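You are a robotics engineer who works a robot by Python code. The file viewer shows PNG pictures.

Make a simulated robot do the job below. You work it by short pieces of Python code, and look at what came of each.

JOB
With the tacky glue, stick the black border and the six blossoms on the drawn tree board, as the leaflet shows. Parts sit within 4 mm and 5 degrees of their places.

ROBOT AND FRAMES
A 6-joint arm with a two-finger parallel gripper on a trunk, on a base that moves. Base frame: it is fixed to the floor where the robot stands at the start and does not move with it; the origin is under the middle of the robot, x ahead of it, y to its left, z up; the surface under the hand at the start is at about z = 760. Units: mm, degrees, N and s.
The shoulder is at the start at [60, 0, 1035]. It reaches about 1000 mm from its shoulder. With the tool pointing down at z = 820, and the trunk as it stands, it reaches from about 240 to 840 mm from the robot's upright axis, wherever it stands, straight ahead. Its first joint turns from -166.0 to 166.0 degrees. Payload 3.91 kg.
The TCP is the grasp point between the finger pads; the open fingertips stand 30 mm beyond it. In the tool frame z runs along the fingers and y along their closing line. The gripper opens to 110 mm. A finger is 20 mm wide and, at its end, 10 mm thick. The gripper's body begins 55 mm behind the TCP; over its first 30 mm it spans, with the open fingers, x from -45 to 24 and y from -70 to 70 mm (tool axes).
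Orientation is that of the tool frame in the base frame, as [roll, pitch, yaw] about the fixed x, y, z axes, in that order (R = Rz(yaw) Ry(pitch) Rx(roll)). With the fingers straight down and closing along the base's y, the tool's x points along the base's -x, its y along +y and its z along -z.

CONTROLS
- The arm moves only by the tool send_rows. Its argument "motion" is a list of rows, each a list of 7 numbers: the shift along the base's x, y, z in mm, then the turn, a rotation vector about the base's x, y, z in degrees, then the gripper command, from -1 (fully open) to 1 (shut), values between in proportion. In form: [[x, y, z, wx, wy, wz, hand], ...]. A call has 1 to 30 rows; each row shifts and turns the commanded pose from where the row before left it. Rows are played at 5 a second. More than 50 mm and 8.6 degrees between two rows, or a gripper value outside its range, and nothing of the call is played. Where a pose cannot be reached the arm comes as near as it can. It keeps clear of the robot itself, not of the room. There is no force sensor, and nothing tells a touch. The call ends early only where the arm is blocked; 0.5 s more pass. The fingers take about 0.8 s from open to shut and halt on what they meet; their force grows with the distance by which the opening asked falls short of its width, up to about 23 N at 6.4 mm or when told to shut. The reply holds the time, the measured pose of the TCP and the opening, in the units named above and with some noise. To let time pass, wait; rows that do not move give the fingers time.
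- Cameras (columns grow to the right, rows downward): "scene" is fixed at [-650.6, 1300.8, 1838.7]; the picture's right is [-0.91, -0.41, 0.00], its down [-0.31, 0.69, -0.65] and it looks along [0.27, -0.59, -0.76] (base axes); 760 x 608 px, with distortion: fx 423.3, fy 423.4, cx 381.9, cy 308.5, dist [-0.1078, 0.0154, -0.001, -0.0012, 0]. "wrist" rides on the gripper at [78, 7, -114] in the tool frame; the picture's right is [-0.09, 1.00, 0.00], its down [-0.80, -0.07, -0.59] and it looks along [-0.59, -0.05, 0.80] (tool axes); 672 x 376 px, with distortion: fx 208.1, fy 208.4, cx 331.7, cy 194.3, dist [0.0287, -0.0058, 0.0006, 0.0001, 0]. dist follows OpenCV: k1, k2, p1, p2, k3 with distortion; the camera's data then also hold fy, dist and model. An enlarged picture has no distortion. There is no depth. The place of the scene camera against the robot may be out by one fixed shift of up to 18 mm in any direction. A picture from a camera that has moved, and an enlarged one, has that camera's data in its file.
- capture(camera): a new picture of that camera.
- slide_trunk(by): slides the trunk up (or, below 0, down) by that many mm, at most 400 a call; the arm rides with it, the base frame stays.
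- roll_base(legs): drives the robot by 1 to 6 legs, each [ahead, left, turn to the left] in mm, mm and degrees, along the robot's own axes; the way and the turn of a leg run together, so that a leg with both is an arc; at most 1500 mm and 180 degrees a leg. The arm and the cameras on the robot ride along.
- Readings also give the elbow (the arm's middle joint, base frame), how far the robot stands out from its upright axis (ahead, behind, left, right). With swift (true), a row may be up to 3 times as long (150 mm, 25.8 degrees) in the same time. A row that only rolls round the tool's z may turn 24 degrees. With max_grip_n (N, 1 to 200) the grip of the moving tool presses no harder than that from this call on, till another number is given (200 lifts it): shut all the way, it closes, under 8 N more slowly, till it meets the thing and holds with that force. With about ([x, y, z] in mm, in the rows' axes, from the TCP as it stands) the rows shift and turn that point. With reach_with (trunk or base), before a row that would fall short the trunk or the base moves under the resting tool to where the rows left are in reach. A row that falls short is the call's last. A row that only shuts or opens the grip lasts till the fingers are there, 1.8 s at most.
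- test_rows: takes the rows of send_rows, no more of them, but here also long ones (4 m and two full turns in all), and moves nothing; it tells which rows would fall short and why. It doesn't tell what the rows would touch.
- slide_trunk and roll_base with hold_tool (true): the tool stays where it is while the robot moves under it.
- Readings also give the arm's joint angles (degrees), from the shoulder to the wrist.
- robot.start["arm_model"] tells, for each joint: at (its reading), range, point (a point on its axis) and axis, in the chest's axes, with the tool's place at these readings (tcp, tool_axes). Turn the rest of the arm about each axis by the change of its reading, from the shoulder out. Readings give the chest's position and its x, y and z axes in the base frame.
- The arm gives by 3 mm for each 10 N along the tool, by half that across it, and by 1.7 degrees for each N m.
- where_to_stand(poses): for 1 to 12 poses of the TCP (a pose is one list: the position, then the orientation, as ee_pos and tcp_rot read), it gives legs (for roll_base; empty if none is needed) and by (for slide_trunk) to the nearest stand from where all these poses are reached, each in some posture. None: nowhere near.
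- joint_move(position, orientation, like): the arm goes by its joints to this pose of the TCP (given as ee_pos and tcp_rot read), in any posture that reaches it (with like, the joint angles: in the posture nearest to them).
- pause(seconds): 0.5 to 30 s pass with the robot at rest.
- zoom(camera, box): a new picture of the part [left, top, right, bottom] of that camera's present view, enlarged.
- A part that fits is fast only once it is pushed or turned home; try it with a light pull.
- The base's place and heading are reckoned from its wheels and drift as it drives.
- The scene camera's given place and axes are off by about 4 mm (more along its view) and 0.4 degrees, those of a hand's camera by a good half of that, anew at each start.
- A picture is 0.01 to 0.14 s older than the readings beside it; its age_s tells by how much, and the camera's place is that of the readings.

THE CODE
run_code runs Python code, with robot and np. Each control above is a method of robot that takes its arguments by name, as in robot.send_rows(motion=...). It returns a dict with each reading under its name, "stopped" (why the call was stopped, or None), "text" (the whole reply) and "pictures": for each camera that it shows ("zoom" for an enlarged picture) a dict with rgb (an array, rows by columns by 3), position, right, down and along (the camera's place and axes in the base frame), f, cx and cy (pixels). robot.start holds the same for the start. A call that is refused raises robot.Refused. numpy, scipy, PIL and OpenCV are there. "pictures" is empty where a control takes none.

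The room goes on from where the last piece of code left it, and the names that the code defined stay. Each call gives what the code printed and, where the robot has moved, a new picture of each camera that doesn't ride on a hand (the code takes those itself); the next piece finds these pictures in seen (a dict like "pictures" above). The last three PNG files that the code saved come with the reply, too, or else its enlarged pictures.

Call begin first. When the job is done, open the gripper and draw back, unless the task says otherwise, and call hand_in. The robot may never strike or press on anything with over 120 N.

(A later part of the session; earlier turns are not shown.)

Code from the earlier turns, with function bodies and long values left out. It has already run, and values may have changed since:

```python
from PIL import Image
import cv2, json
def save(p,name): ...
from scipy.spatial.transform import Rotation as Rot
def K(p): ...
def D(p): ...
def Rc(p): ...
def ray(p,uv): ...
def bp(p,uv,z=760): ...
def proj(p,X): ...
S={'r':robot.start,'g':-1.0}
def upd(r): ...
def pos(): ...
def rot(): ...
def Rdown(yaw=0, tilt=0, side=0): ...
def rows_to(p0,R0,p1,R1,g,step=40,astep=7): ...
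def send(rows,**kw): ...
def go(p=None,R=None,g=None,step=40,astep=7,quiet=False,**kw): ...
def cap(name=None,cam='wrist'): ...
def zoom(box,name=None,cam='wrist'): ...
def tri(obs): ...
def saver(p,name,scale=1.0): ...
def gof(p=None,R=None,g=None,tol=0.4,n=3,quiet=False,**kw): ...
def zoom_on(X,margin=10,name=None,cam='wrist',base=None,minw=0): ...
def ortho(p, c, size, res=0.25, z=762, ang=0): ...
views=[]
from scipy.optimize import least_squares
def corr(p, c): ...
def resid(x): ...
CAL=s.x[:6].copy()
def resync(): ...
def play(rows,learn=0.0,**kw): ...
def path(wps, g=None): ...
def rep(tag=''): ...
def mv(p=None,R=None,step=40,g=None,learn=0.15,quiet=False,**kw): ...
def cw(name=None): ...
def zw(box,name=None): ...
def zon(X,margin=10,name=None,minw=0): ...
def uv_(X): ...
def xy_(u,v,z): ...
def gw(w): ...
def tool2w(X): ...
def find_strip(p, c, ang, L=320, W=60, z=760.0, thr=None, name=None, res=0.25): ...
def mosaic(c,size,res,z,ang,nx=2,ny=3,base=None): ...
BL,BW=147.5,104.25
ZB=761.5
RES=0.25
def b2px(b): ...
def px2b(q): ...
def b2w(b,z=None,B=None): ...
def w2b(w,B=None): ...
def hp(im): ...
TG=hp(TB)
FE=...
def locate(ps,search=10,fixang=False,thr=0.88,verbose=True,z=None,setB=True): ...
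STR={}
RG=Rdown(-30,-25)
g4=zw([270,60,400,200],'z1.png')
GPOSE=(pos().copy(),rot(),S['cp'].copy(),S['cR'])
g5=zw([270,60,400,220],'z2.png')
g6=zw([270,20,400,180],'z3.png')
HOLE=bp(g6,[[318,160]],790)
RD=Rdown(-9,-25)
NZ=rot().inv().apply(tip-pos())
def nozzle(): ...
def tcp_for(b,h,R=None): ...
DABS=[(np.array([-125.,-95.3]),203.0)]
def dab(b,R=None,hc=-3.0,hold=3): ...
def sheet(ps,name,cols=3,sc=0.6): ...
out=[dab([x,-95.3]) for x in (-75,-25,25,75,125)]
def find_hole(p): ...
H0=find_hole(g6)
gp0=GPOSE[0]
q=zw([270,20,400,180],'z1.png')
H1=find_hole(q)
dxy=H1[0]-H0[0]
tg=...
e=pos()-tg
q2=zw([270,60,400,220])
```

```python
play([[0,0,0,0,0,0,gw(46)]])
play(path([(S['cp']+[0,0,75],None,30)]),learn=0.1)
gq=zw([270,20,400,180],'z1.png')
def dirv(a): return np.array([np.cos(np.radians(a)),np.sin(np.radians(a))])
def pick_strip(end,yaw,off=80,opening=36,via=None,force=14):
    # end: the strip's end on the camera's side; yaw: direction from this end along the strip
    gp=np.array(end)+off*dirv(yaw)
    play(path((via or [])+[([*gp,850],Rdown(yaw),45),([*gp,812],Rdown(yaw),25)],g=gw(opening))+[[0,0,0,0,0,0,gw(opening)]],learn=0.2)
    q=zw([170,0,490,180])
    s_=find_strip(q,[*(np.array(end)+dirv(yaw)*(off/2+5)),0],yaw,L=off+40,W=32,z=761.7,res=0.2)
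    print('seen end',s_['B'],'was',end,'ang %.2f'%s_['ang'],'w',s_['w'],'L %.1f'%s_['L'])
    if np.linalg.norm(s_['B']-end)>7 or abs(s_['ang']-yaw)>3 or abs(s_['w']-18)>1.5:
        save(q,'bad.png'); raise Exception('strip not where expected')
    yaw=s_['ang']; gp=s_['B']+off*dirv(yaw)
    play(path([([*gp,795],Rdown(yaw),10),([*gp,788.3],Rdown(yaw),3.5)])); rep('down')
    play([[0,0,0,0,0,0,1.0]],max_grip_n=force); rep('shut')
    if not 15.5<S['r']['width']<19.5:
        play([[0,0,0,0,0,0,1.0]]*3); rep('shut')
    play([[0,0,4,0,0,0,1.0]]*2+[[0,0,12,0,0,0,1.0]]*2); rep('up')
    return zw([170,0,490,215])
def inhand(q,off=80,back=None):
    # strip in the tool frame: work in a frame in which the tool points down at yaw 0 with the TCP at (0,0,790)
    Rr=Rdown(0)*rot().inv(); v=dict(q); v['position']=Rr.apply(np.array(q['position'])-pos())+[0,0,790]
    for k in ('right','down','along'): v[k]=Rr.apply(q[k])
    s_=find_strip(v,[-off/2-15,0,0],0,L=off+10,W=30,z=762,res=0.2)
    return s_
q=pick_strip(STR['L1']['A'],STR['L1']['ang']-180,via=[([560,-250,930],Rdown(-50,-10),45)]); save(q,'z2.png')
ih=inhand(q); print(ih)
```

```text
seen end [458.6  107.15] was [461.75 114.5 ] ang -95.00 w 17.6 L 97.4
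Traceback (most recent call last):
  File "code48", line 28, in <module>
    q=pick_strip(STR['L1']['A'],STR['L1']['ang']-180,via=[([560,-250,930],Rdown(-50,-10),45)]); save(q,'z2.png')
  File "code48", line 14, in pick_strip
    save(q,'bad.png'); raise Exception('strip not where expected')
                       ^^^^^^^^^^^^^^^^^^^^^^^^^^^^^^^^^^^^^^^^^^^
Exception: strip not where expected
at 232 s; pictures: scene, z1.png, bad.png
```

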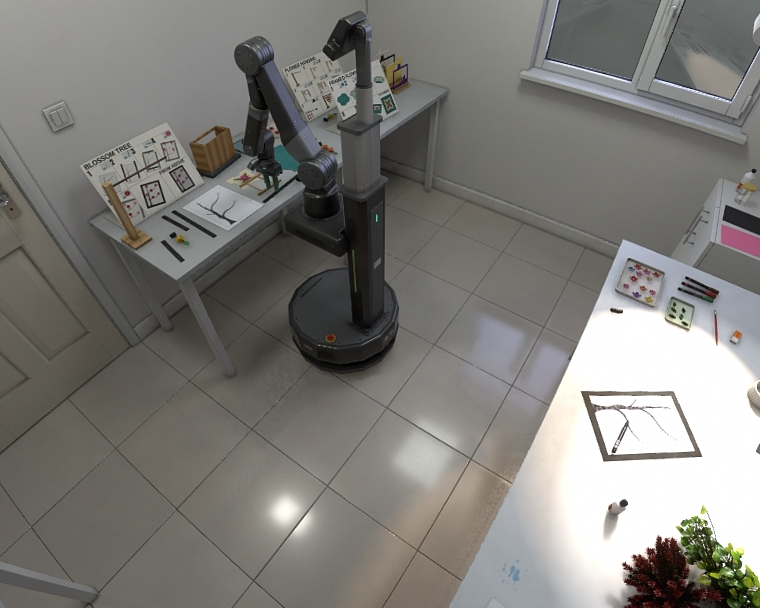

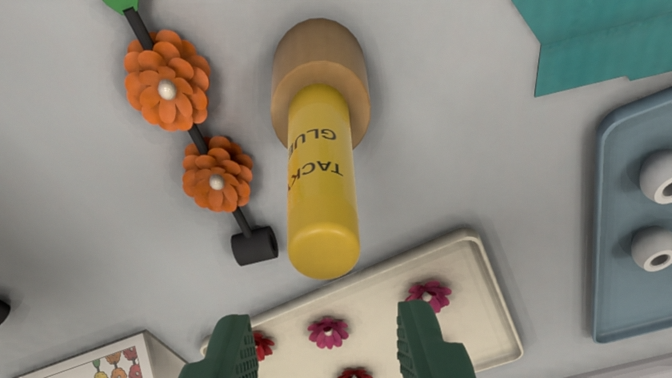

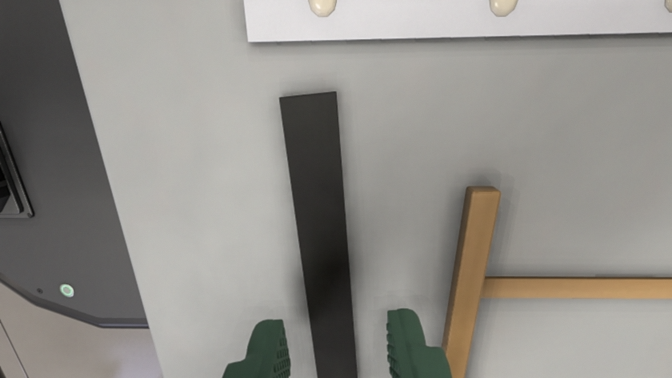

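```python
def pick_strip(end,yaw,off=80,opening=36,via=None,force=14,here=False,tol=10):
    gp=np.array(end)+off*dirv(yaw)
    if not here: play(path((via or [])+[([*gp,850],Rdown(yaw),45),([*gp,812],Rdown(yaw),25)],g=gw(opening))+[[0,0,0,0,0,0,gw(opening)]],learn=0.2)
    q=zw([170,0,490,180])
    s_=find_strip(q,[*(np.array(end)+dirv(yaw)*(off/2+5)),0],yaw,L=off+40,W=32,z=761.7,res=0.2)
    print('seen end',s_['B'],'was',end,'ang %.2f'%s_['ang'],'w',s_['w'],'L %.1f'%s_['L'])
    if np.linalg.norm(s_['B']-end)>tol or abs(s_['ang']-yaw)>3 or abs(s_['w']-18)>1.5:
        save(q,'bad.png'); raise Exception('strip not where expected')
    yaw=s_['ang']; gp=s_['B']+off*dirv(yaw)
    play(path([([*gp,795],Rdown(yaw),10),([*gp,787.8],Rdown(yaw),3.7)])); rep('down')
    play([[0,0,0,0,0,0,1.0]],max_grip_n=force); rep('shut')
    if not 15.5<S['r']['width']<19.5:
        play([[0,0,0,0,0,0,1.0]]*3); rep('shut')
    play([[0,0,4,0,0,0,1.0]]*2+[[0,0,12,0,0,0,1.0]]*2); rep('up')
    return zw([170,0,490,215])
q=pick_strip([458.6,107.15],-95.0,here=True); save(q,'z2.png')
ih=inhand(q); print(ih)
```

```text
seen end [458.59 107.15] was [458.6, 107.15] ang -94.95 w 17.6 L 100.4
STOPPED: stopped in row 4: the arm was blocked; the commanded pose is now the measured one
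clock: 233.5
ee_pos: [452.6, 27.3, 790.2]
tcp_rot: [-179.9, -0.2, 85.0]
width: 36.0
joint angles: [-10.0, 38.0, 0.0, 124.5, 0.8, 17.7, 93.9]
elbow: [392.5, 91.2, 1354.5]
joints allow a turn about the tool's z of: [80.0, -260.0]
trunk travel left (down, up): [-399.0, 141.0]
robot x, y, heading: [107.1, 105.4, -10.5]
stands out: [410.0, 280.0, 280.0, 280.0]
chest position: [109.9, 105.8, 984.3]
chest axes: [[0.9835, -0.1809, -0.0007], [0.1809, 0.9835, -0.0002], [0.0007, 0.0, 1.0]]
stopped in row 4: the arm was blocked; the commanded pose is now the measured one
down at [452.6  27.3 790.2] dev [0. 0. 0.] rot dev [0. 0. 0.] w 36.0 t 233.5
shut at [452.3  27.1 790.2] dev [-0.3 -0.2  0. ] rot dev [ 0.  -0.   0.1] w 17.3 t 234.9
up at [451.4  27.2 823.2] dev [-1.2 -0.1  1. ] rot dev [-0.01 -0.1   0.1 ] w 17.3 t 236.1
{'A': array([-10.  ,   0.28]), 'B': array([-80. ,   0.4]), 'ang': np.float64(-0.10411134275682517), 'w': np.float64(17.2), 'L': np.float64(70.00011556317693), 'c': array([-45.  ,   0.34])}
at 236 s; pictures: scene, z2.png
```

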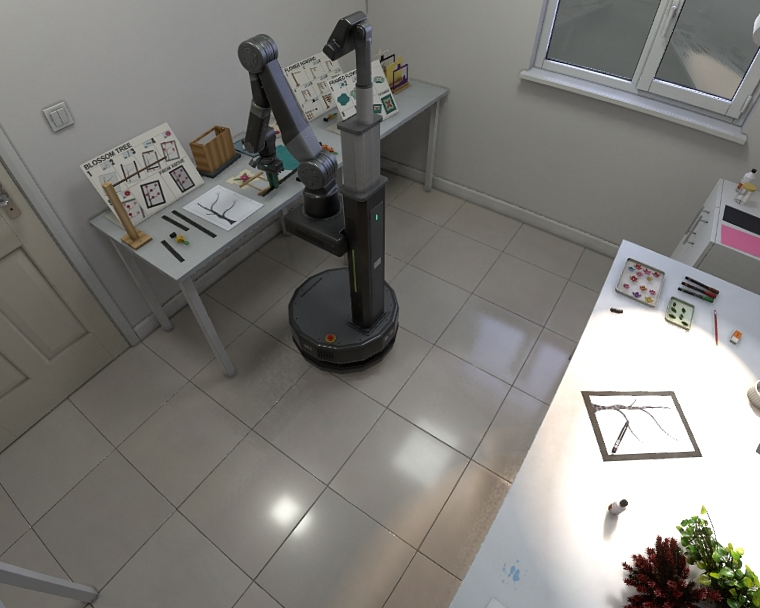

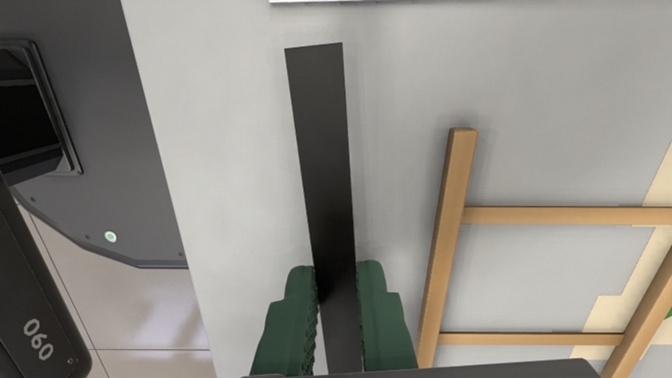

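```python
def strip_goal(endb,dirb,ih):
    # TCP xy and yaw so that the strip's near end lies at board point endb and it runs along board direction dirb
    yaw=S['B'][2]+dirb-ih['ang']; a=np.radians(yaw); Rm=np.array([[np.cos(a),-np.sin(a)],[np.sin(a),np.cos(a)]])
    return b2w(endb)-Rm@ih['B'],yaw
def strip_now(ih,L):
    # where the held strip's ends are in board axes, by the readings
    Rr=rot()*Rdown(0).inv()
    e=[pos()+Rr.apply([*(ih['B']+k*dirv(ih['ang'])),-29]) for k in (0,L)]
    return w2b(np.array(e)),np.array(e)[:,2]
def look_board(verbose=True,boxes=([20,0,340,200],[330,0,650,200]),**kw):
    ps=[zw(b) for b in boxes]; locate(ps,verbose=verbose,**kw); return ps
endb=[-147.0,-95.9]
xy,yw=strip_goal(endb,0,ih)
play(path([(S['cp']+[0,0,30],None,40),([*xy,850],Rdown(yw),40),([*xy,806],Rdown(yw),22)])+[[0,0,0,0,0,0,1.0]],learn=0.2); rep()
ps=look_board(); print(strip_now(ih,294))
xy,yw=strip_goal(endb,0,ih)
play(path([([*xy,797.5],Rdown(yw),5)])+[[0,0,0,0,0,0,1.0]],learn=0.2); rep()
ps=look_board(); print(strip_now(ih,294))
q=zw([200,0,480,200],'z1.png'); print(inhand(q))
```

```text
at [524.3 118.8 806.2] dev [-1.37  0.01  0.16] rot dev [ 0.05 -0.17 -0.11] w 17.3 t 239.7
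board [608.63 205.26  -9.04] change [ 1.45  1.94 -0.08] n 7 med/max res 0.16 0.26 scale 1.0040
(array([[-149.59,  -98.25],
       [ 144.41,  -98.56]]), array([776.92, 777.95]))
 at [527.1 120.5 797.5] dev [-0.2  -0.27  0.  ] rot dev [ 0.05 -0.17 -0.05] w 17.3 t 240.5
board [606.25 203.22  -9.03] change [-2.37 -2.04  0.02] n 7 med/max res 0.67 0.72 scale 0.9874
(array([[-145.09,  -93.7 ],
       [ 148.9 ,  -94.1 ]]), array([768.22, 769.25]))
{'A': array([-10.  ,   0.59]), 'B': array([-81.8 ,  -0.56]), 'ang': np.float64(0.9164929818721799), 'w': np.float64(18.2), 'L': np.float64(71.8091865781512), 'c': array([-45.9 ,   0.01])}
at 241 s; pictures: scene, z1.png
```

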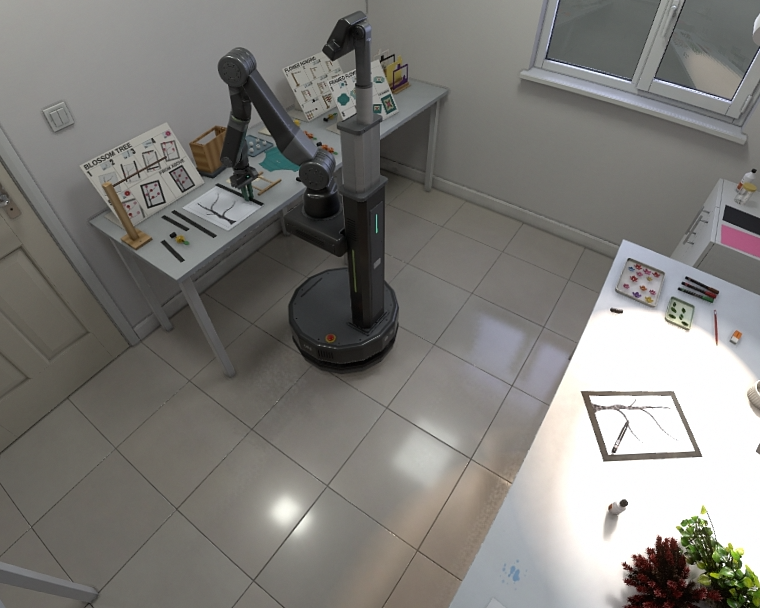

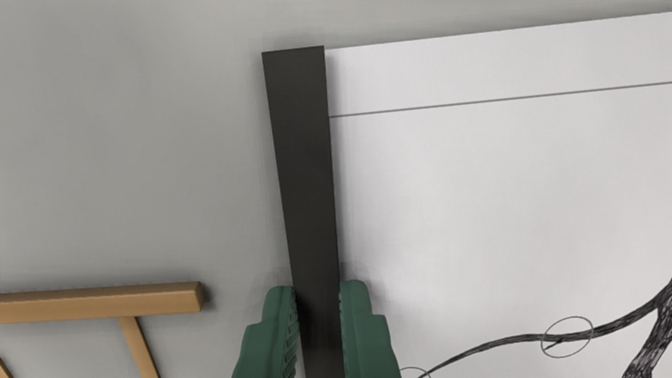

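```python
cps=[];crs=[]
for v in views:
    c=corr(v['p'],CAL); cps.append(v['R'].inv().apply(c['position']-v['pos'])); crs.append((v['R'].inv()*Rot.from_matrix(Rc(c).T)).as_quat())
CT=np.median(cps,0); CR=Rot.from_quat(crs).mean(); print(CT,np.std(cps,0))
def toolpose(q):
    R=Rot.from_matrix(Rc(q).T)*CR.inv(); return np.array(q['position'])-R.apply(CT),R
def inhand(q,off=80):
    P0,R0=toolpose(q); Rr=Rdown(0)*R0.inv(); v=dict(q); v['position']=Rr.apply(np.array(q['position'])-P0)+[0,0,790]
    for k in ('right','down','along'): v[k]=Rr.apply(q[k])
    return find_strip(v,[-off/2-15,0,0],0,L=off+10,W=30,z=762,res=0.2)
def locate(ps,search=10,thr=0.88,verbose=True,setB=True,fixang=False):
    ps=ps if isinstance(ps,list) else [ps]
    B=S['B']; A=[];O_=[];Dr=[]
    for p in ps:
        im,tow=ortho(p,B[:2],(330,250),RES,ZB,B[2]); g=hp(im); bad=(im.astype(int).sum(2)==0)|(im[...,1].astype(int)-im[...,0]>12)
        for f in FE:
            c,r_=b2px(f).round().astype(int); h=52; m=int(search/RES)
            if bad[r_-h:r_+h,c-h:c+h].mean()>0.3: continue
            T=TG[r_-h:r_+h+1,c-h:c+h+1]; r0,c0=max(0,r_-h-m),max(0,c-h-m)
            M=cv2.matchTemplate(g[r0:r_+h+m+1,c0:c+h+m+1],T,cv2.TM_CCOEFF_NORMED)
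            _,mx,_,(x,y)=cv2.minMaxLoc(M)
            if mx>thr and 0<x<M.shape[1]-1 and 0<y<M.shape[0]-1 and bad[r0+y:r0+y+2*h+1,c0+x:c0+x+2*h+1].mean()<0.01:
                dx=0.5*(M[y,x-1]-M[y,x+1])/(M[y,x-1]-2*M[y,x]+M[y,x+1]); dy=0.5*(M[y-1,x]-M[y+1,x])/(M[y-1,x]-2*M[y,x]+M[y+1,x])
                W=np.r_[tow(c0+x+dx+h,r0+y+dy+h),ZB]; A.append(px2b([c,r_])); O_.append(p['position']); Dr.append((W-p['position'])/(ZB-p['position'][2]))
    if len(A)<1:
        print('locate: no marks'); return None
    A=np.array(A);O_=np.array(O_);Dr=np.array(Dr); fixang=fixang or len(A)<3
    Wz=lambda z:(O_+Dr*(z-O_[:,2:3]))[:,:2]
    fn=lambda x:np.r_[((b2w(A,B=x[:3])-Wz(x[3]))/0.3).ravel(),(x[2]-B[2])*(100 if fixang else 1.0),(x[3]-ZB)/1.5]
    s=least_squares(fn,np.r_[B,ZB],loss='soft_l1',f_scale=1.5); e=np.linalg.norm(b2w(A,B=s.x[:3])-Wz(s.x[3]),axis=1)
    if verbose: print('board',s.x,'change',s.x[:3]-B,'n',len(A),'med/max res %.2f %.2f'%(np.median(e),e.max()))
    if setB: S['B']=s.x[:3]; S['zb']=s.x[3]
    return s.x
def strip_now(q,ih,L):
    P0,R0=toolpose(q); Rr=R0*Rdown(0).inv()
    e=np.array([P0+Rr.apply([*(ih['B']+k*dirv(ih['ang'])),-30]) for k in (0,L)])
    return w2b(e),e[:,2]-S['zb']
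print(inhand(q)); locate(ps); print(strip_now(ps[0],ih,294), toolpose(ps[0])[0],pos())
upd(robot.pause(seconds=0.5)); rep()
ps=look_board(); q=zw([200,0,480,200],'z1.png'); ih=inhand(q); print(ih); print(strip_now(ps[0],ih,294), toolpose(ps[0])[0])
```

```text
[  75.33    7.27 -113.17] [0.85 0.9  0.65]
{'A': array([-10.  ,   0.92]), 'B': array([-81.2 ,   0.03]), 'ang': np.float64(0.7119301144141101), 'w': np.float64(18.2), 'L': np.float64(71.20549676791025), 'c': array([-45.6 ,   0.48])}
board [607.36 204.71  -9.06 759.62] change [ 1.11  1.49 -0.03] n 7 med/max res 0.07 0.10
(array([[-146.44,  -96.  ],
       [ 147.56,  -95.21]]), array([7.34, 7.56])) [526.61 120.31 797.02] [527.1 120.5 797.5]
 at [526.9 120.6 797.6] dev [-0.4  -0.17  0.1 ] rot dev [ 0.05 -0.17 -0.05] w 17.3 t 241.0
board [607.38 204.63  -9.09 759.6 ] change [ 0.02 -0.08 -0.03] n 7 med/max res 0.08 0.11
{'A': array([-10.  ,   0.95]), 'B': array([-81.2 ,   0.02]), 'ang': np.float64(0.7479784200452722), 'w': np.float64(18.2), 'L': np.float64(71.20606755483604), 'c': array([-45.6 ,   0.48])}
(array([[-147.84,  -96.34],
       [ 146.12,  -90.99]]), array([7.47, 7.69])) [526.41 120.41 797.13]
at 241 s; pictures: scene, z1.png
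```

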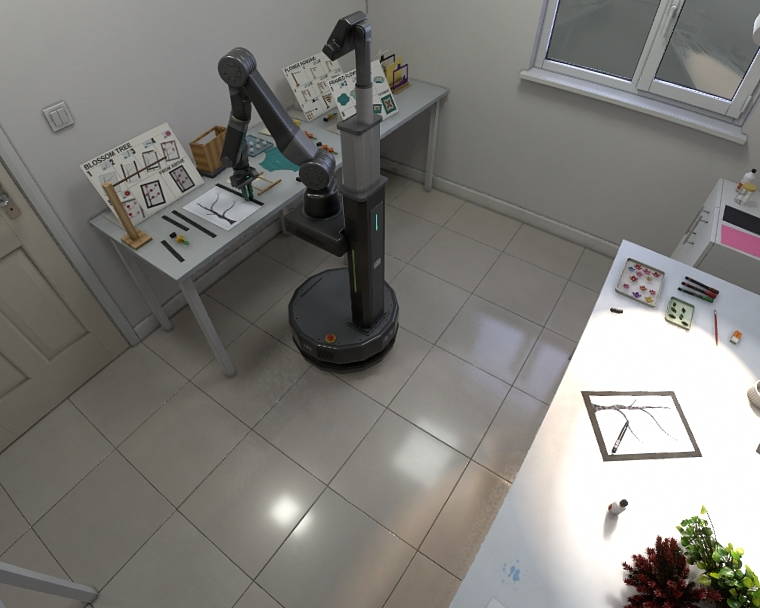

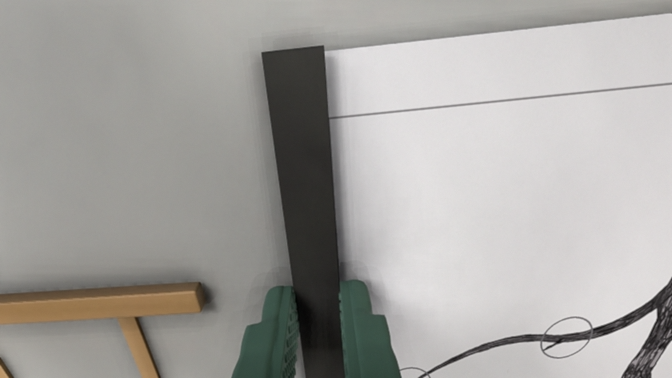

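```python
CT=np.array([78,7,-114.])+np.array([[-0.09,1,0],[-0.80,-0.07,-0.59],[-0.59,-0.05,0.80]]).T@CAL[:3]
def peak(g,lo,hi):
    k=lo+int(np.argmax(g[lo:hi])); k=min(max(k,1),len(g)-2); dn=g[k-1]-2*g[k]+g[k+1]
    return k+(0.5*(g[k-1]-g[k+1])/dn if dn<0 else 0)
def edges(p,end,ang,s0,s1,z,res=0.1,W=32,sr=4.0,name=None,findend=True):
    # dark strip that starts at `end` and runs along ang; measures its two long edges from s0 to s1 and its end
    L=s1+12; c=np.array(end)+dirv(ang)*(s1-L/2)
    im,tow=ortho(p,c,(L,W),res,z,ang); g=cv2.GaussianBlur(im.astype(np.float32).mean(2),(0,0),1.5)
    n0,n1=g.shape; rowof=lambda s:int((s1-s)/res); mid=n1//2; hw=int(8.8/res); m=int(sr/res)
    R_=[];Lc=[];Rr=[]
    for s in np.arange(s0+1.5,s1-1.4,3.0):
        r_=rowof(s); blk=im[r_-12:r_+12]
        if (blk.astype(int).sum(2)==0).mean()>0.02: continue
        pr=np.gradient(g[r_-12:r_+12].mean(0))
        R_.append(r_); Lc.append(peak(-pr,max(1,mid-hw-m),mid-hw+m)); Rr.append(peak(pr,mid+hw-m,min(n1-1,mid+hw+m)))
    R_,Lc,Rr=map(np.array,(R_,Lc,Rr)); cc=(Lc+Rr)/2; w=(Rr-Lc)*res; ok=np.abs(w-np.median(w))<0.4
    f=np.polyfit(R_[ok],cc[ok],1); rs=(cc-np.polyval(f,R_))[ok]*res
    cm=int(np.polyval(f,rowof(0))); pr=np.gradient(g[:,cm-50:cm+50].mean(1)); re=peak(pr,rowof(8),n0-2) if findend else rowof(0)
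    B=tow(np.polyval(f,re),re); A=tow(np.polyval(f,0),0); d=A-B
    if name: Image.fromarray(im).save(name)
    return dict(B=B,ang=np.degrees(np.arctan2(d[1],d[0])),w=np.median(w),w0=w[ok][:3].mean(),w1=w[ok][-3:].mean(),rms=rs.std(),n=int(ok.sum()))
def inhand(q,off=80,name=None):
    P0,R0=toolpose(q); Rr=Rdown(0)*R0.inv(); v=dict(q); v['position']=Rr.apply(np.array(q['position'])-P0)+[0,0,790]
    for k in ('right','down','along'): v[k]=Rr.apply(q[k])
    return edges(v,[-off,0],0,2,off-14,762,name=name)
q=zw([250,0,410,160],'z1.png'); ih=inhand(q,name='o.png'); print(ih); print(strip_now(q,ih,294))
```

```text
{'B': array([-81.07,   0.6 ]), 'ang': np.float64(0.04103110488449035), 'w': np.float32(17.694763), 'w0': np.float32(17.499046), 'w1': np.float32(17.79009), 'rms': np.float64(0.020177471914254886), 'n': 21}
(array([[-147.85,  -96.12],
       [ 146.15,  -94.4 ]]), array([7.6 , 7.82]))
at 241 s; pictures: z1.png, o.png
```

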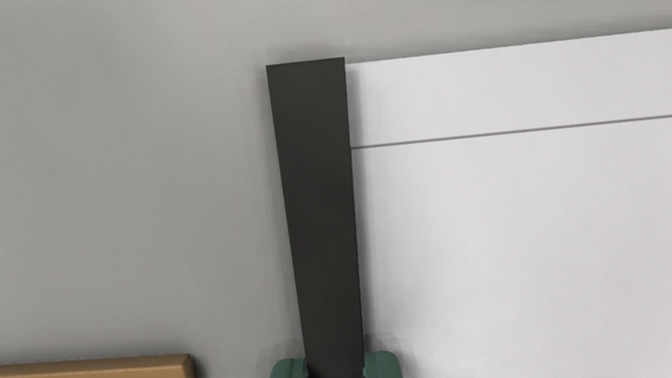

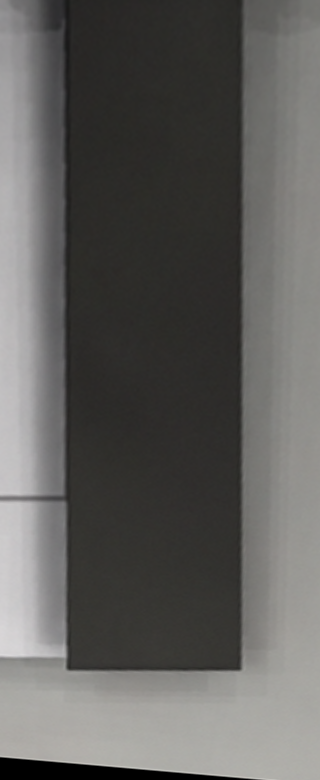

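```python
def strip_err(ih,L,endb,dirb,**kw):
    ps=look_board(verbose=False,**kw); e,h=strip_now(ps[0],ih,L)
    tg=np.array([endb,np.array(endb)+L*dirv(dirb)]); 
    xy,yw=strip_goal(endb,dirb,ih); P0,R0=toolpose(ps[0])
    dp=np.r_[xy-P0[:2],0]; dw=(Rdown(yw)*R0.inv()).as_rotvec(degrees=True)
    print('  err ends',(e-tg).ravel(),'h',h,'z %.1f'%P0[2],'t',S['r']['clock'])
    return e-tg,h,dp,dw
def servo_strip(ih,L,endb,dirb,zh,tol=0.8,n=5,**kw):
    for i in range(n):
        e,h,dp,dw=strip_err(ih,L,endb,dirb,**kw)
        if np.abs(e).max()<tol and pos()[2]<zh+1.3: return True
        gain=1.0 if i==0 else 0.7
        play([[dp[0]*gain,dp[1]*gain,zh-S['cp'][2],0,0,dw[2]*gain,1.0],[0,0,0,0,0,0,1.0]])
    return False
print(servo_strip(ih,294,endb,0,795.0))
play([[0,0,-1.5,0,0,0,1.0]]*3+[[0,0,0,0,0,0,1.0]]); rep()
e=strip_err(ih,294,endb,0)
q=zw([200,0,480,200],'z1.png')
```

```text
err ends [-0.92 -0.22 -0.93  1.38] h [7.63 7.85] z 797.3 t 241.0
  err ends [-0.06 -0.49 -0.06  0.88] h [4.6  4.95] z 795.6 t 241.5
  err ends [0.36 0.79 0.36 0.02] h [3.86 4.16] z 794.1 t 242.0
True
 at [527.2 119.8 792.8] dev [-1.07 -0.68  2.3 ] rot dev [-0.01  0.04 -0.05] w 17.3 t 242.9
  err ends [-0.09  0.67 -0.09 -0.58] h [2.54 2.96] z 793.2 t 242.9
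at 243 s; pictures: scene, z1.png
```

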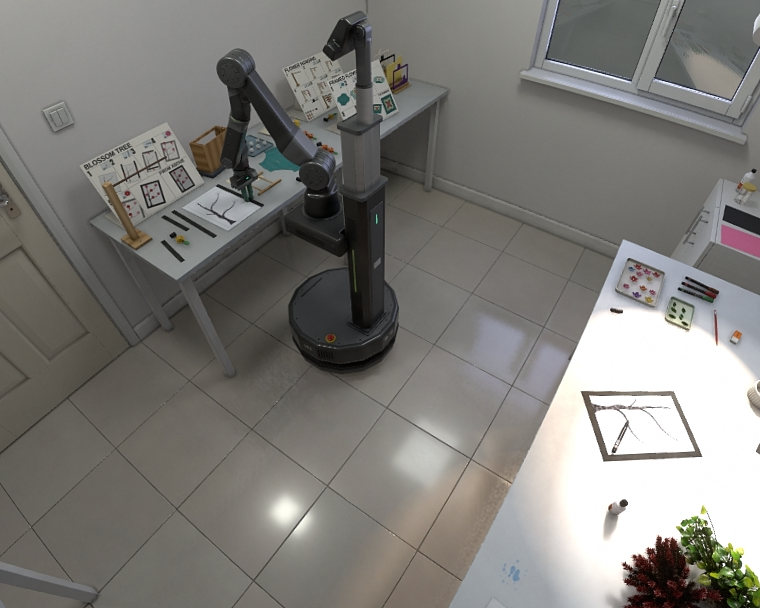

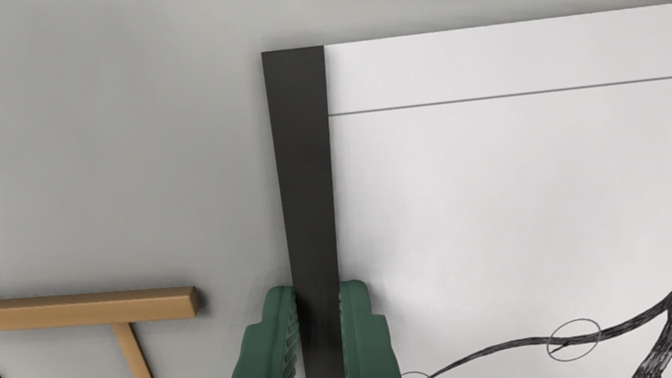

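```python
play([[0,0,-0.8,0,0,0,1.0],[0,0,0,0,0,0,1.0],[0,0,0,0,0,0,1.0]]); rep()
e=strip_err(ih,294,endb,0)
dz=pos()[2]-S['cp'][2]
play([[0,0,dz,0,0,0,1.0],[0,0,0,0,0,0,1.0]]); rep()
play([[0,0,0,0,0,0,gw(25)]]); rep()
play([[0,0,5,0,0,0,gw(25)],[0,0,10,0,0,0,gw(25)]]); 
play([[0,0,0,0,0,0,1.0]],max_grip_n=10); rep()
ps=look_board()
q=zw([200,0,480,200],'z1.png')
s_=edges(q,b2w(endb),S['B'][2],2,70,S['zb']+2); print(s_, w2b(s_['B']), s_['ang']-S['B'][2])
```

```text
at [527.3 119.9 792.8] dev [-0.97 -0.58  3.1 ] rot dev [-0.01  0.04 -0.05] w 17.3 t 243.6
  err ends [-0.07  0.68 -0.08 -0.57] h [2.54 2.94] z 793.2 t 243.6
 at [527.3 119.9 792.9] dev [-0.97 -0.58  0.1 ] rot dev [ 0.    0.14 -0.05] w 17.3 t 244.1
 at [528.2 121.  792.8] dev [-0.07  0.52  0.  ] rot dev [ 0.    0.14 -0.05] w 25.2 t 244.9
 at [526.1 120.5 806.6] dev [-2.17  0.02 -1.2 ] rot dev [-0.18  0.27  0.15] w 0.0 t 247.3
board [610.3  206.98  -9.55 761.08] change [ 2.53  2.58 -0.5 ] n 7 med/max res 0.07 0.11
{'B': array([449.21, 137.4 ]), 'ang': np.float64(-9.943660323839584), 'w': np.float32(17.799686), 'w0': np.float32(17.825987), 'w1': np.float32(17.828627), 'rms': np.float64(0.00904510478076103), 'n': 22} [-147.31  -95.34] -0.39510223576302117
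at 247 s; pictures: scene, z1.png
```

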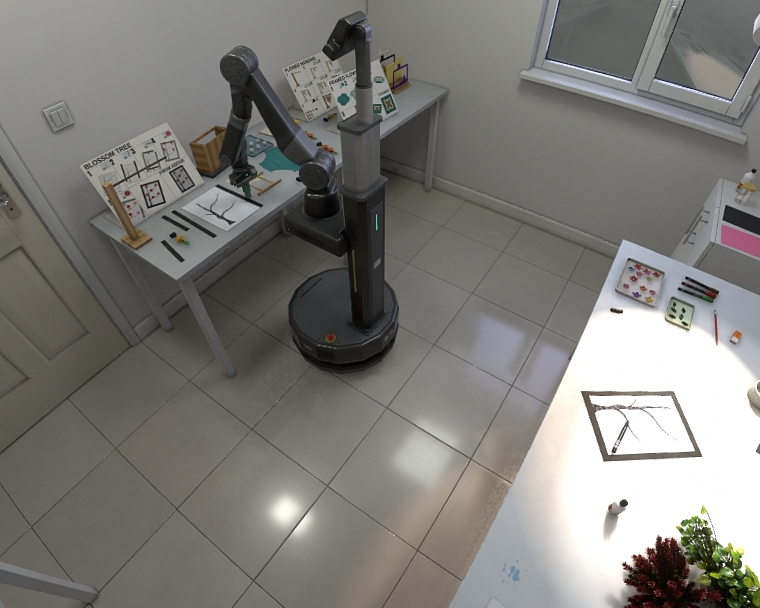

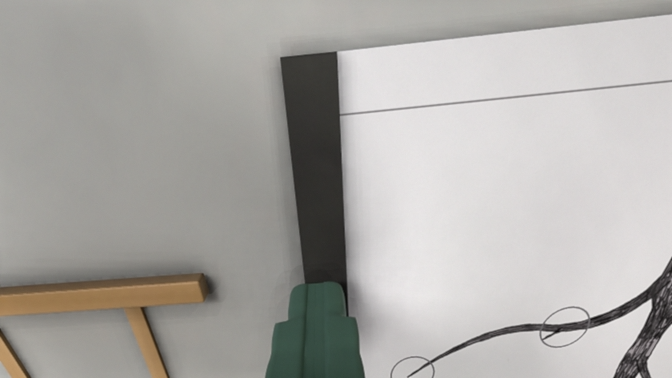

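```python
def press(b,R=None,ztop=795.0,depth=2.2,hold=7,up=12,off=None):
    R=R or Rdown(S['B'][2]); off=np.zeros(3) if off is None else off
    P=b2w(b,ztop)+off
    play(path([(P+[0,0,up],R,40),(P+[0,0,3.5],R,9)]),learn=0.1)
    play([[0,0,-2,0,0,0,1.0],[0,0,-1.5,0,0,0,1.0],[0,0,-depth/2,0,0,0,1.0],[0,0,-depth/2,0,0,0,1.0]]+[[0,0,0,0,0,0,1.0]]*hold)
    print('press',b,'at',w2b(pos()-off),'z %.1f'%(pos()[2]-off[2]),'dev %.1f'%(pos()[2]-S['cp'][2]),'t',S['r']['clock'])
    play(path([(S['cp']+[0,0,depth+2],None,5),(P+[0,0,up],None,12)]))
for x in (-105,-30,45,120): press([x,-96.0])
mv(xy_(590,310,1080),Rdown(-9,15),g=-1); upd(robot.pause(seconds=0.5))
def survey(name='o.png',res=0.25,z=None):
    pb=zon(b2w([[BL,BW],[BL,-BW],[-BL,-BW],[-BL,BW]],ZB),5); locate(pb)
    im,tow=mosaic(S['B'][:2],(330,250),res,z or S['zb']+2,S['B'][2],nx=2,ny=4)
    Image.fromarray(im).save(name); return im,tow
im,tow=survey()
```

```text
press [-105, -96.0] at [-105.74  -95.95] z 795.3 dev 2.6 t 250.4
press [-30, -96.0] at [-29.55 -95.61] z 794.3 dev 1.5 t 254.5
press [45, -96.0] at [ 46.31 -95.63] z 794.7 dev 1.9 t 258.6
press [120, -96.0] at [120.01 -94.89] z 795.6 dev 2.9 t 262.6
 at [ 635.1  199.4 1077.9] dev [-0.7  -0.09 -1.78] rot dev [-0.01 -0.08  0.08] w 110.1 t 265.5
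board [610.21 211.05  -9.35 761.24] change [-0.09  4.07  0.2 ] n 19 med/max res 0.11 0.18
at 266 s; pictures: scene, o.png
```

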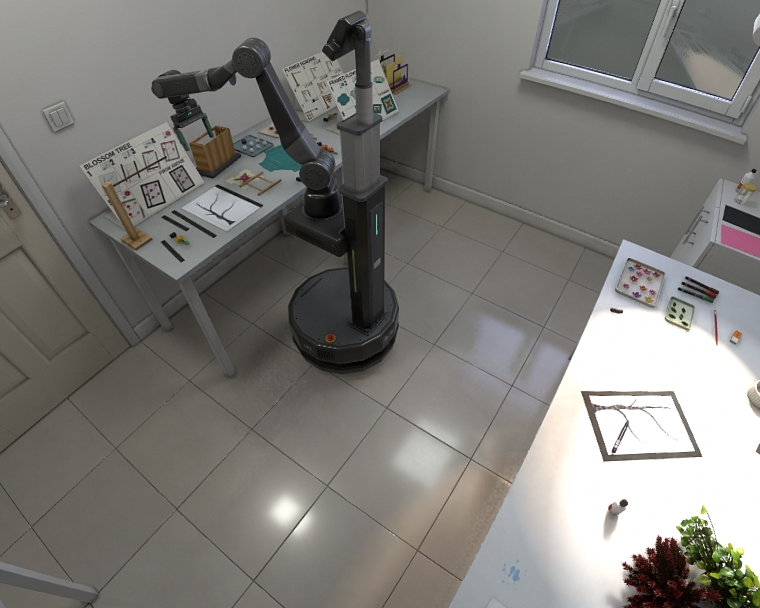

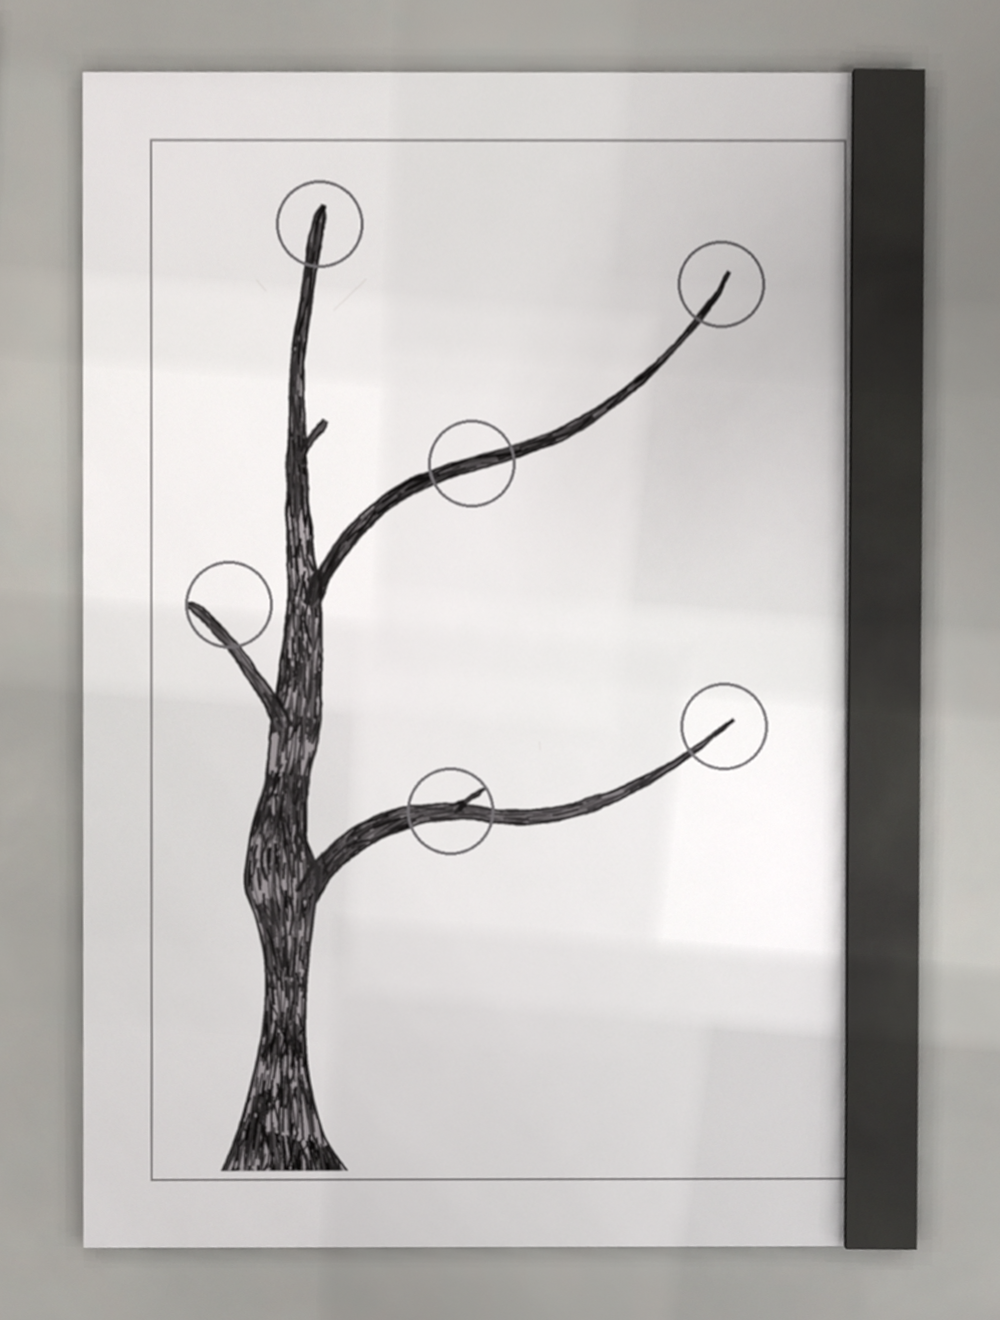

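```python
def yellow_top(q):
    # centre of the tube's top, from its outline in a view rectified at the top's height
    im,tow=ortho(q,[615,-430],(50,50),0.15,864.5,-30); a=im.astype(int)
    m=((a[...,0]-a[...,2]>60)&(a[...,1]-a[...,2]>45)).astype(np.uint8)
    m=cv2.morphologyEx(m,cv2.MORPH_OPEN,np.ones((5,5))); n,lab,st,ce=cv2.connectedComponentsWithStats(m); m=lab==1+np.argmax(st[1:,4])
    r0=np.where(m.any(1))[0].min(); rr=int(r0+11.8/0.15); cols=np.where(m[rr])[0]
    return tow(cols.mean(),rr),len(cols)*0.15
YT0=yellow_top(g4); print('ref',YT0)
def get_glue():
    global NZ,GPOSE,H0,gref
    play(path([([600,-300,1000],Rdown(-25,-15),45),([615,-430,935],RG,40),([615,-430,898],RG,25)],g=gw(46))+[[0,0,0,0,0,0,gw(46)]],learn=0.2)
    q=zw([270,60,400,200]); yt=yellow_top(q); d=yt[0]-YT0[0]; print('tube',yt,d)
    if np.linalg.norm(d)>4.5 or abs(yt[1]-YT0[1])>2: save(q,'bad.png'); raise Exception('glue not where expected')
    play(path([([615.6+d[0],-429.8+d[1],841.3],RG,15)]))
    play([[0,0,0,0,0,0,gw(31)]]); play([[0,0,0,0,0,0,1.0]],max_grip_n=6); rep('gripped')
    if S['r']['width']>25: play([[0,0,0,0,0,0,1.0]]*3); rep('gripped')
    GPOSE=(pos().copy(),rot()); gref=zw([270,60,400,220])
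    play([[0,0,5,0,0,0,1.0]]*3+[[0,0,12,0,0,0,1.0]]*3+[[0,0,0,0,0,0,1.0]],max_grip_n=18); rep()
    q=zw([270,20,400,180]); H0=find_hole(q); print('hole',H0)
    return q
q=get_glue()
play(path([([600,-380,930],RG,30),(b2w([-100,60],885),RD,45)])+[[0,0,0,0,0,0,1.0]],learn=0.2)
g7b=zw([300,85,356,135],'z1.png'); print(proj(g7b,toolpose(g7b)[0]+toolpose(g7b)[1].apply(NZ)))
ps=look_board()
```

```text
ref (array([ 617.45, -431.16]), 22.8)
tube (array([ 616.26, -430.81]), 22.8) [-1.19  0.34]
gripped at [ 614.7 -428.2  841.2] dev [ 0.29  1.26 -0.1 ] rot dev [ 0.1   0.17 -0.1 ] w 23.7 t 274.2
 at [ 614.1 -427.   892.2] dev [-0.31  2.46 -0.1 ] rot dev [ 0.15  0.26 -0.  ] w 23.0 t 276.0
hole (array([ 618.19, -430.3 ]), 17.08773880004883, 17.149186706542967)
[318.09 171.47]
board [613.95 208.04  -9.26 760.51] change [ 3.74 -3.01  0.09] n 9 med/max res 0.06 0.34
at 281 s; pictures: scene, z1.png
```

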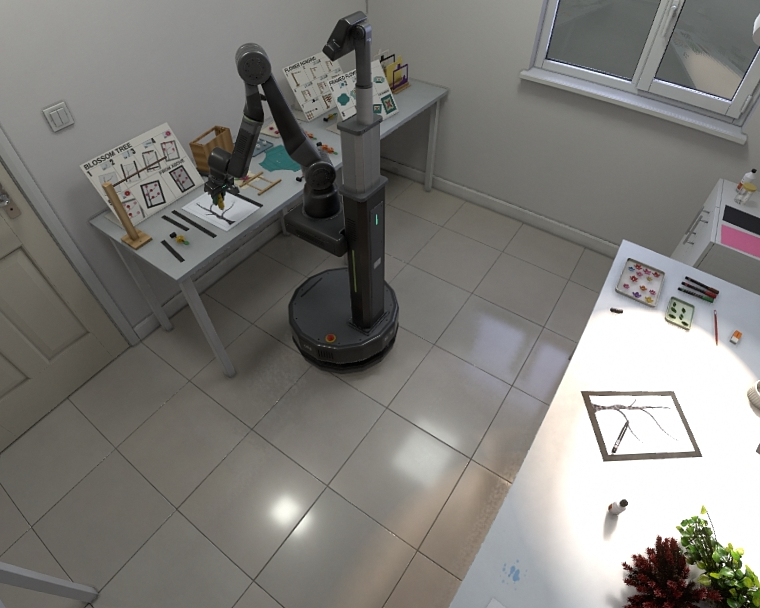

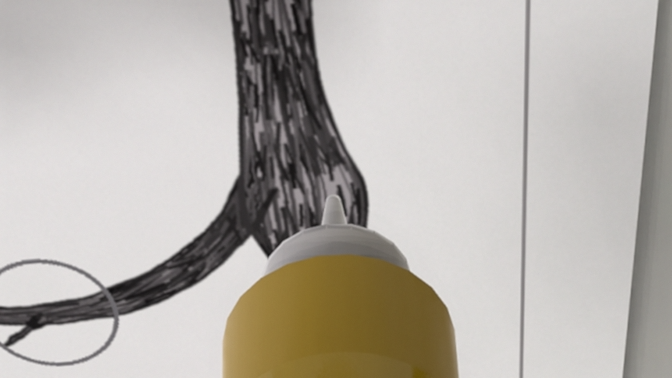

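```python
def set_nz(q,uv,drop=74.6):
    global NZ
    P0,R0=toolpose(q); tip=bp(q,[uv],P0[2]-drop); NZ=R0.inv().apply(tip-P0); print('NZ',NZ,tip-P0)
set_nz(g7b,[333,197])
def dab(b,R=None,hc=-2.7,hold=2,look=True,hh=9):
    R=R or RD
    play(path([(tcp_for(b,hh,R),R,35)])+[[0,0,0,0,0,0,1.0]],learn=0.1)
    d=np.zeros(2)
    if look:
        ps=look_board(verbose=False); P0,R0=toolpose(ps[0]); d=b2w(b)-(P0+R0.apply(NZ))[:2]
        if np.linalg.norm(d)>6: raise Exception('large correction %s'%d)
    dz=hc-hh
    play([[d[0],d[1],dz*0.4,0,0,0,1.0],[0,0,dz*0.3,0,0,0,1.0],[0,0,dz*0.17,0,0,0,1.0],[0,0,dz*0.13,0,0,0,1.0]]+[[0,0,0,0,0,0,1.0]]*hold)
    nb=w2b(nozzle()); h=nozzle()[2]-ZB; t=S['r']['clock']
    play([[0,0,5,0,0,0,1.0],[0,0,8,0,0,0,1.0]])
    DABS.append((np.array(b,float),t)); print('dab',b,'corr',d,'at',nb,'h %.1f'%h,'t',t)
    return zw([300,70,356,120])
out=[dab([x,95.5]) for x in (-125,-75,-25,25)]
sheet(out,'o.png',2)
zoom([110,130,270,258],'z2.png',cam='scene');
```

```text
NZ [27.85  0.47 69.32] [  4.01  -0.2  -74.6 ]
dab [-125, 95.5] corr [-3.31  2.4 ] at [-125.57   95.89] h -2.0 t 283.0
dab [-75, 95.5] corr [-0.24  0.78] at [-74.63  96.85] h -2.1 t 286.2
dab [-25, 95.5] corr [-0.46  0.54] at [-24.31  98.39] h -3.2 t 289.7
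dab [25, 95.5] corr [0.46 0.73] at [24.04 95.65] h -2.6 t 292.9
at 294 s; pictures: scene, o.png, z2.png
```

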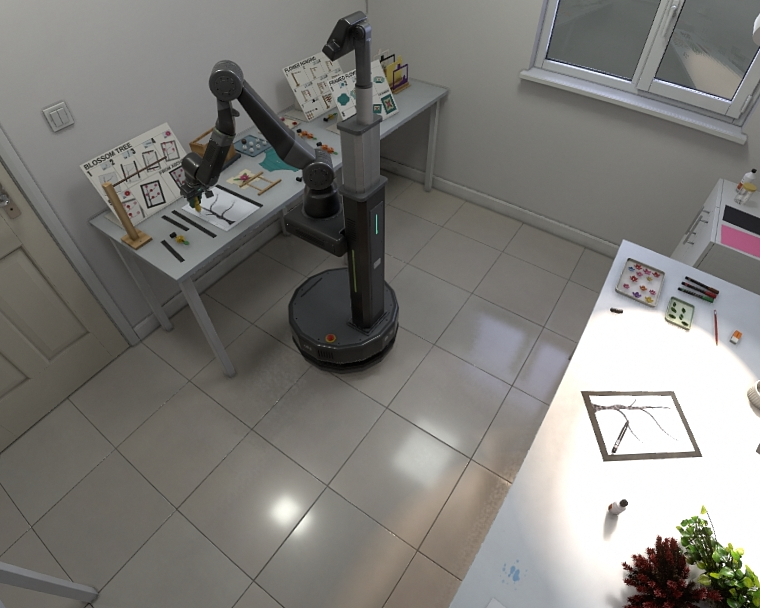

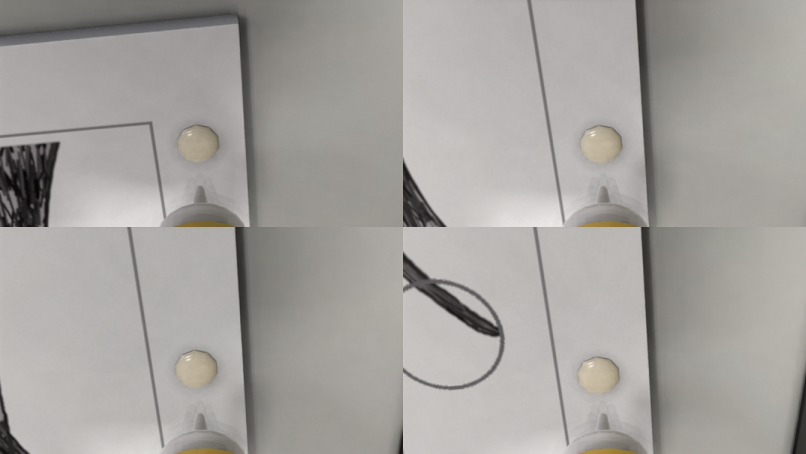

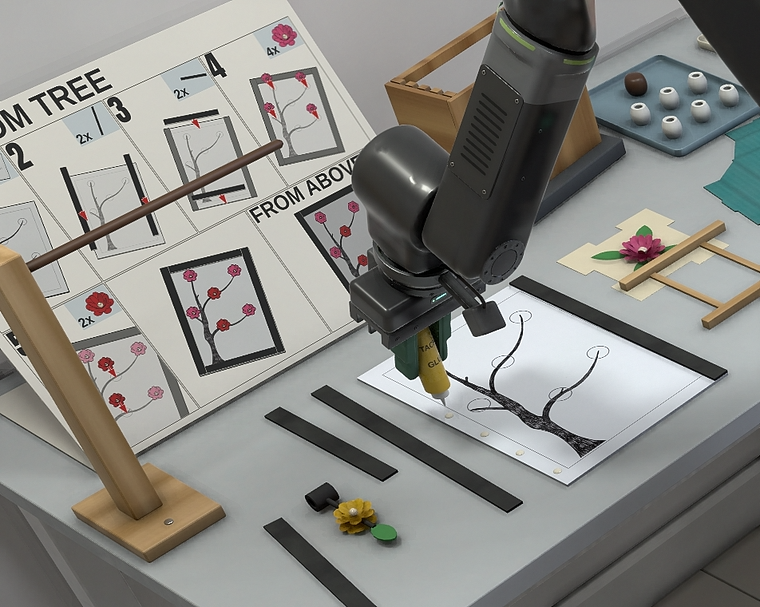

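```python
print(S['r']['text'])
q=zoom([140,130,260,226],cam='scene')
W6=pos()+rot().apply([0,0,-205]); print(W6,uv_(W6))
pts=np.array([pos(),W6,pos()+rot().apply([0,0,-135]),S['r']['elbow'],[748,272,1009.6]]+[W6+50*np.array([np.cos(t)*np.cos(s),np.sin(t)*np.cos(s),np.sin(s)]) for t in np.arange(0,6.28,0.3) for s in (0,)])
im=q['rgb'].astype(np.uint8).copy()
for u in proj(q,pts): cv2.circle(im,(int(u[0]),int(u[1])),3,(255,0,0),-1)
Image.fromarray(im).save('o.png')
```

```text
clock: 293.7
ee_pos: [647.6, 301.0, 846.3]
tcp_rot: [180.0, 24.8, 171.1]
width: 23.0
joint angles: [-44.8, 42.3, 0.0, 104.9, -51.3, 21.8, 89.7]
elbow: [373.8, 236.0, 1336.2]
joints allow a turn about the tool's z of: [80.0, -260.0]
trunk travel left (down, up): [-399.0, 141.0]
robot x, y, heading: [107.1, 105.4, -10.5]
stands out: [516.0, 280.0, 346.0, 280.0]
chest position: [109.4, 105.6, 983.1]
chest axes: [[0.9835, -0.1809, -0.0007], [0.1809, 0.9835, -0.0011], [0.0009, 0.001, 1.0]]
[ 562.65  314.3  1032.39] [ 497.38  409.84 1032.39]
at 294 s; pictures: o.png
```

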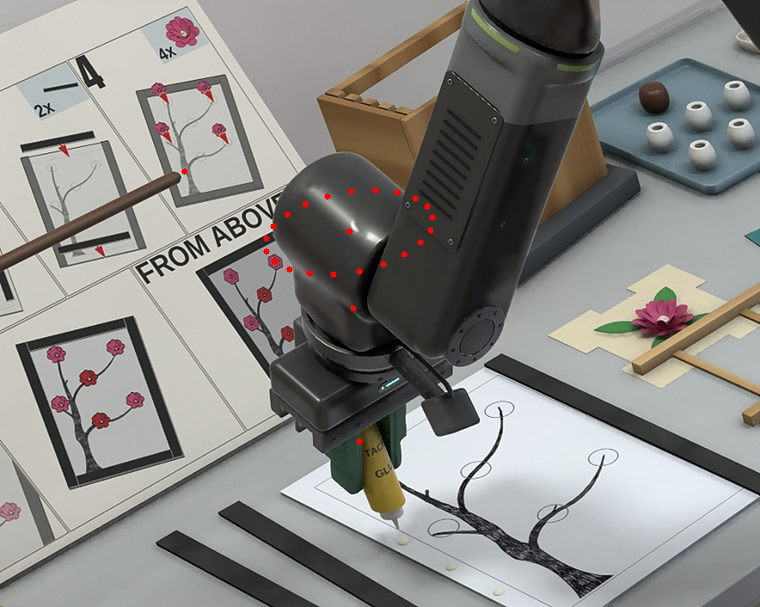

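```python
out=[dab([75,95.5]),dab([125,95.5],Rdown(-9,-33))]
def put_glue(via=None):
    gp0=GPOSE[0]
    play(path((via or [])+[([600,-380,925],RG,45),(gp0+[0,0,51],RG,30)])+[[0,0,0,0,0,0,1.0]],learn=0.2,max_grip_n=10)
    q=zw([270,20,400,180]); H1=find_hole(q); dxy=H1[0]-H0[0]; print('hole',H1,dxy)
    if np.linalg.norm(dxy)>5 or abs(H1[1]-17)>1.5: save(q,'bad.png'); raise Exception('socket not where expected')
    P0,R0=toolpose(q); tip=P0+R0.apply(NZ)
    tg=gp0+np.r_[dxy,0]
    mv(tg+[0,0,11],RG,step=13,learn=0.1,quiet=True); e=pos()-tg; print('above',e)
    play([[-e[0]*0.7,-e[1]*0.7,-3,0,0,0,1.0],[0,0,-3,0,0,0,1.0],[0,0,-2.5,0,0,0,1.0],[0,0,-2.6,0,0,0,1.0]],max_grip_n=6); e=pos()-tg; print('seated',e)
    q2=zw([270,60,400,220]); sheet([q2,gref],'seat.png',2,0.8)
    return e
sheet(out,'o.png',2)
e=put_glue(via=[(tcp_for([60,60],30),RD,35),(tcp_for([20,-60],70),RD,45)])
```

```text
dab [75, 95.5] corr [ 0.84 -0.01] at [75.12 96.21] h -1.7 t 295.9
dab [125, 95.5] corr [0.87 2.  ] at [124.07  97.38] h -1.8 t 299.1
hole (array([ 617.05, -430.31]), 17.016727066040037, 17.06213150024414) [-1.14 -0.01]
above [-0.36 -0.49 10.2 ]
seated [-0.86 -0.69  1.  ]
at 308 s; pictures: scene, o.png, seat.png
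```

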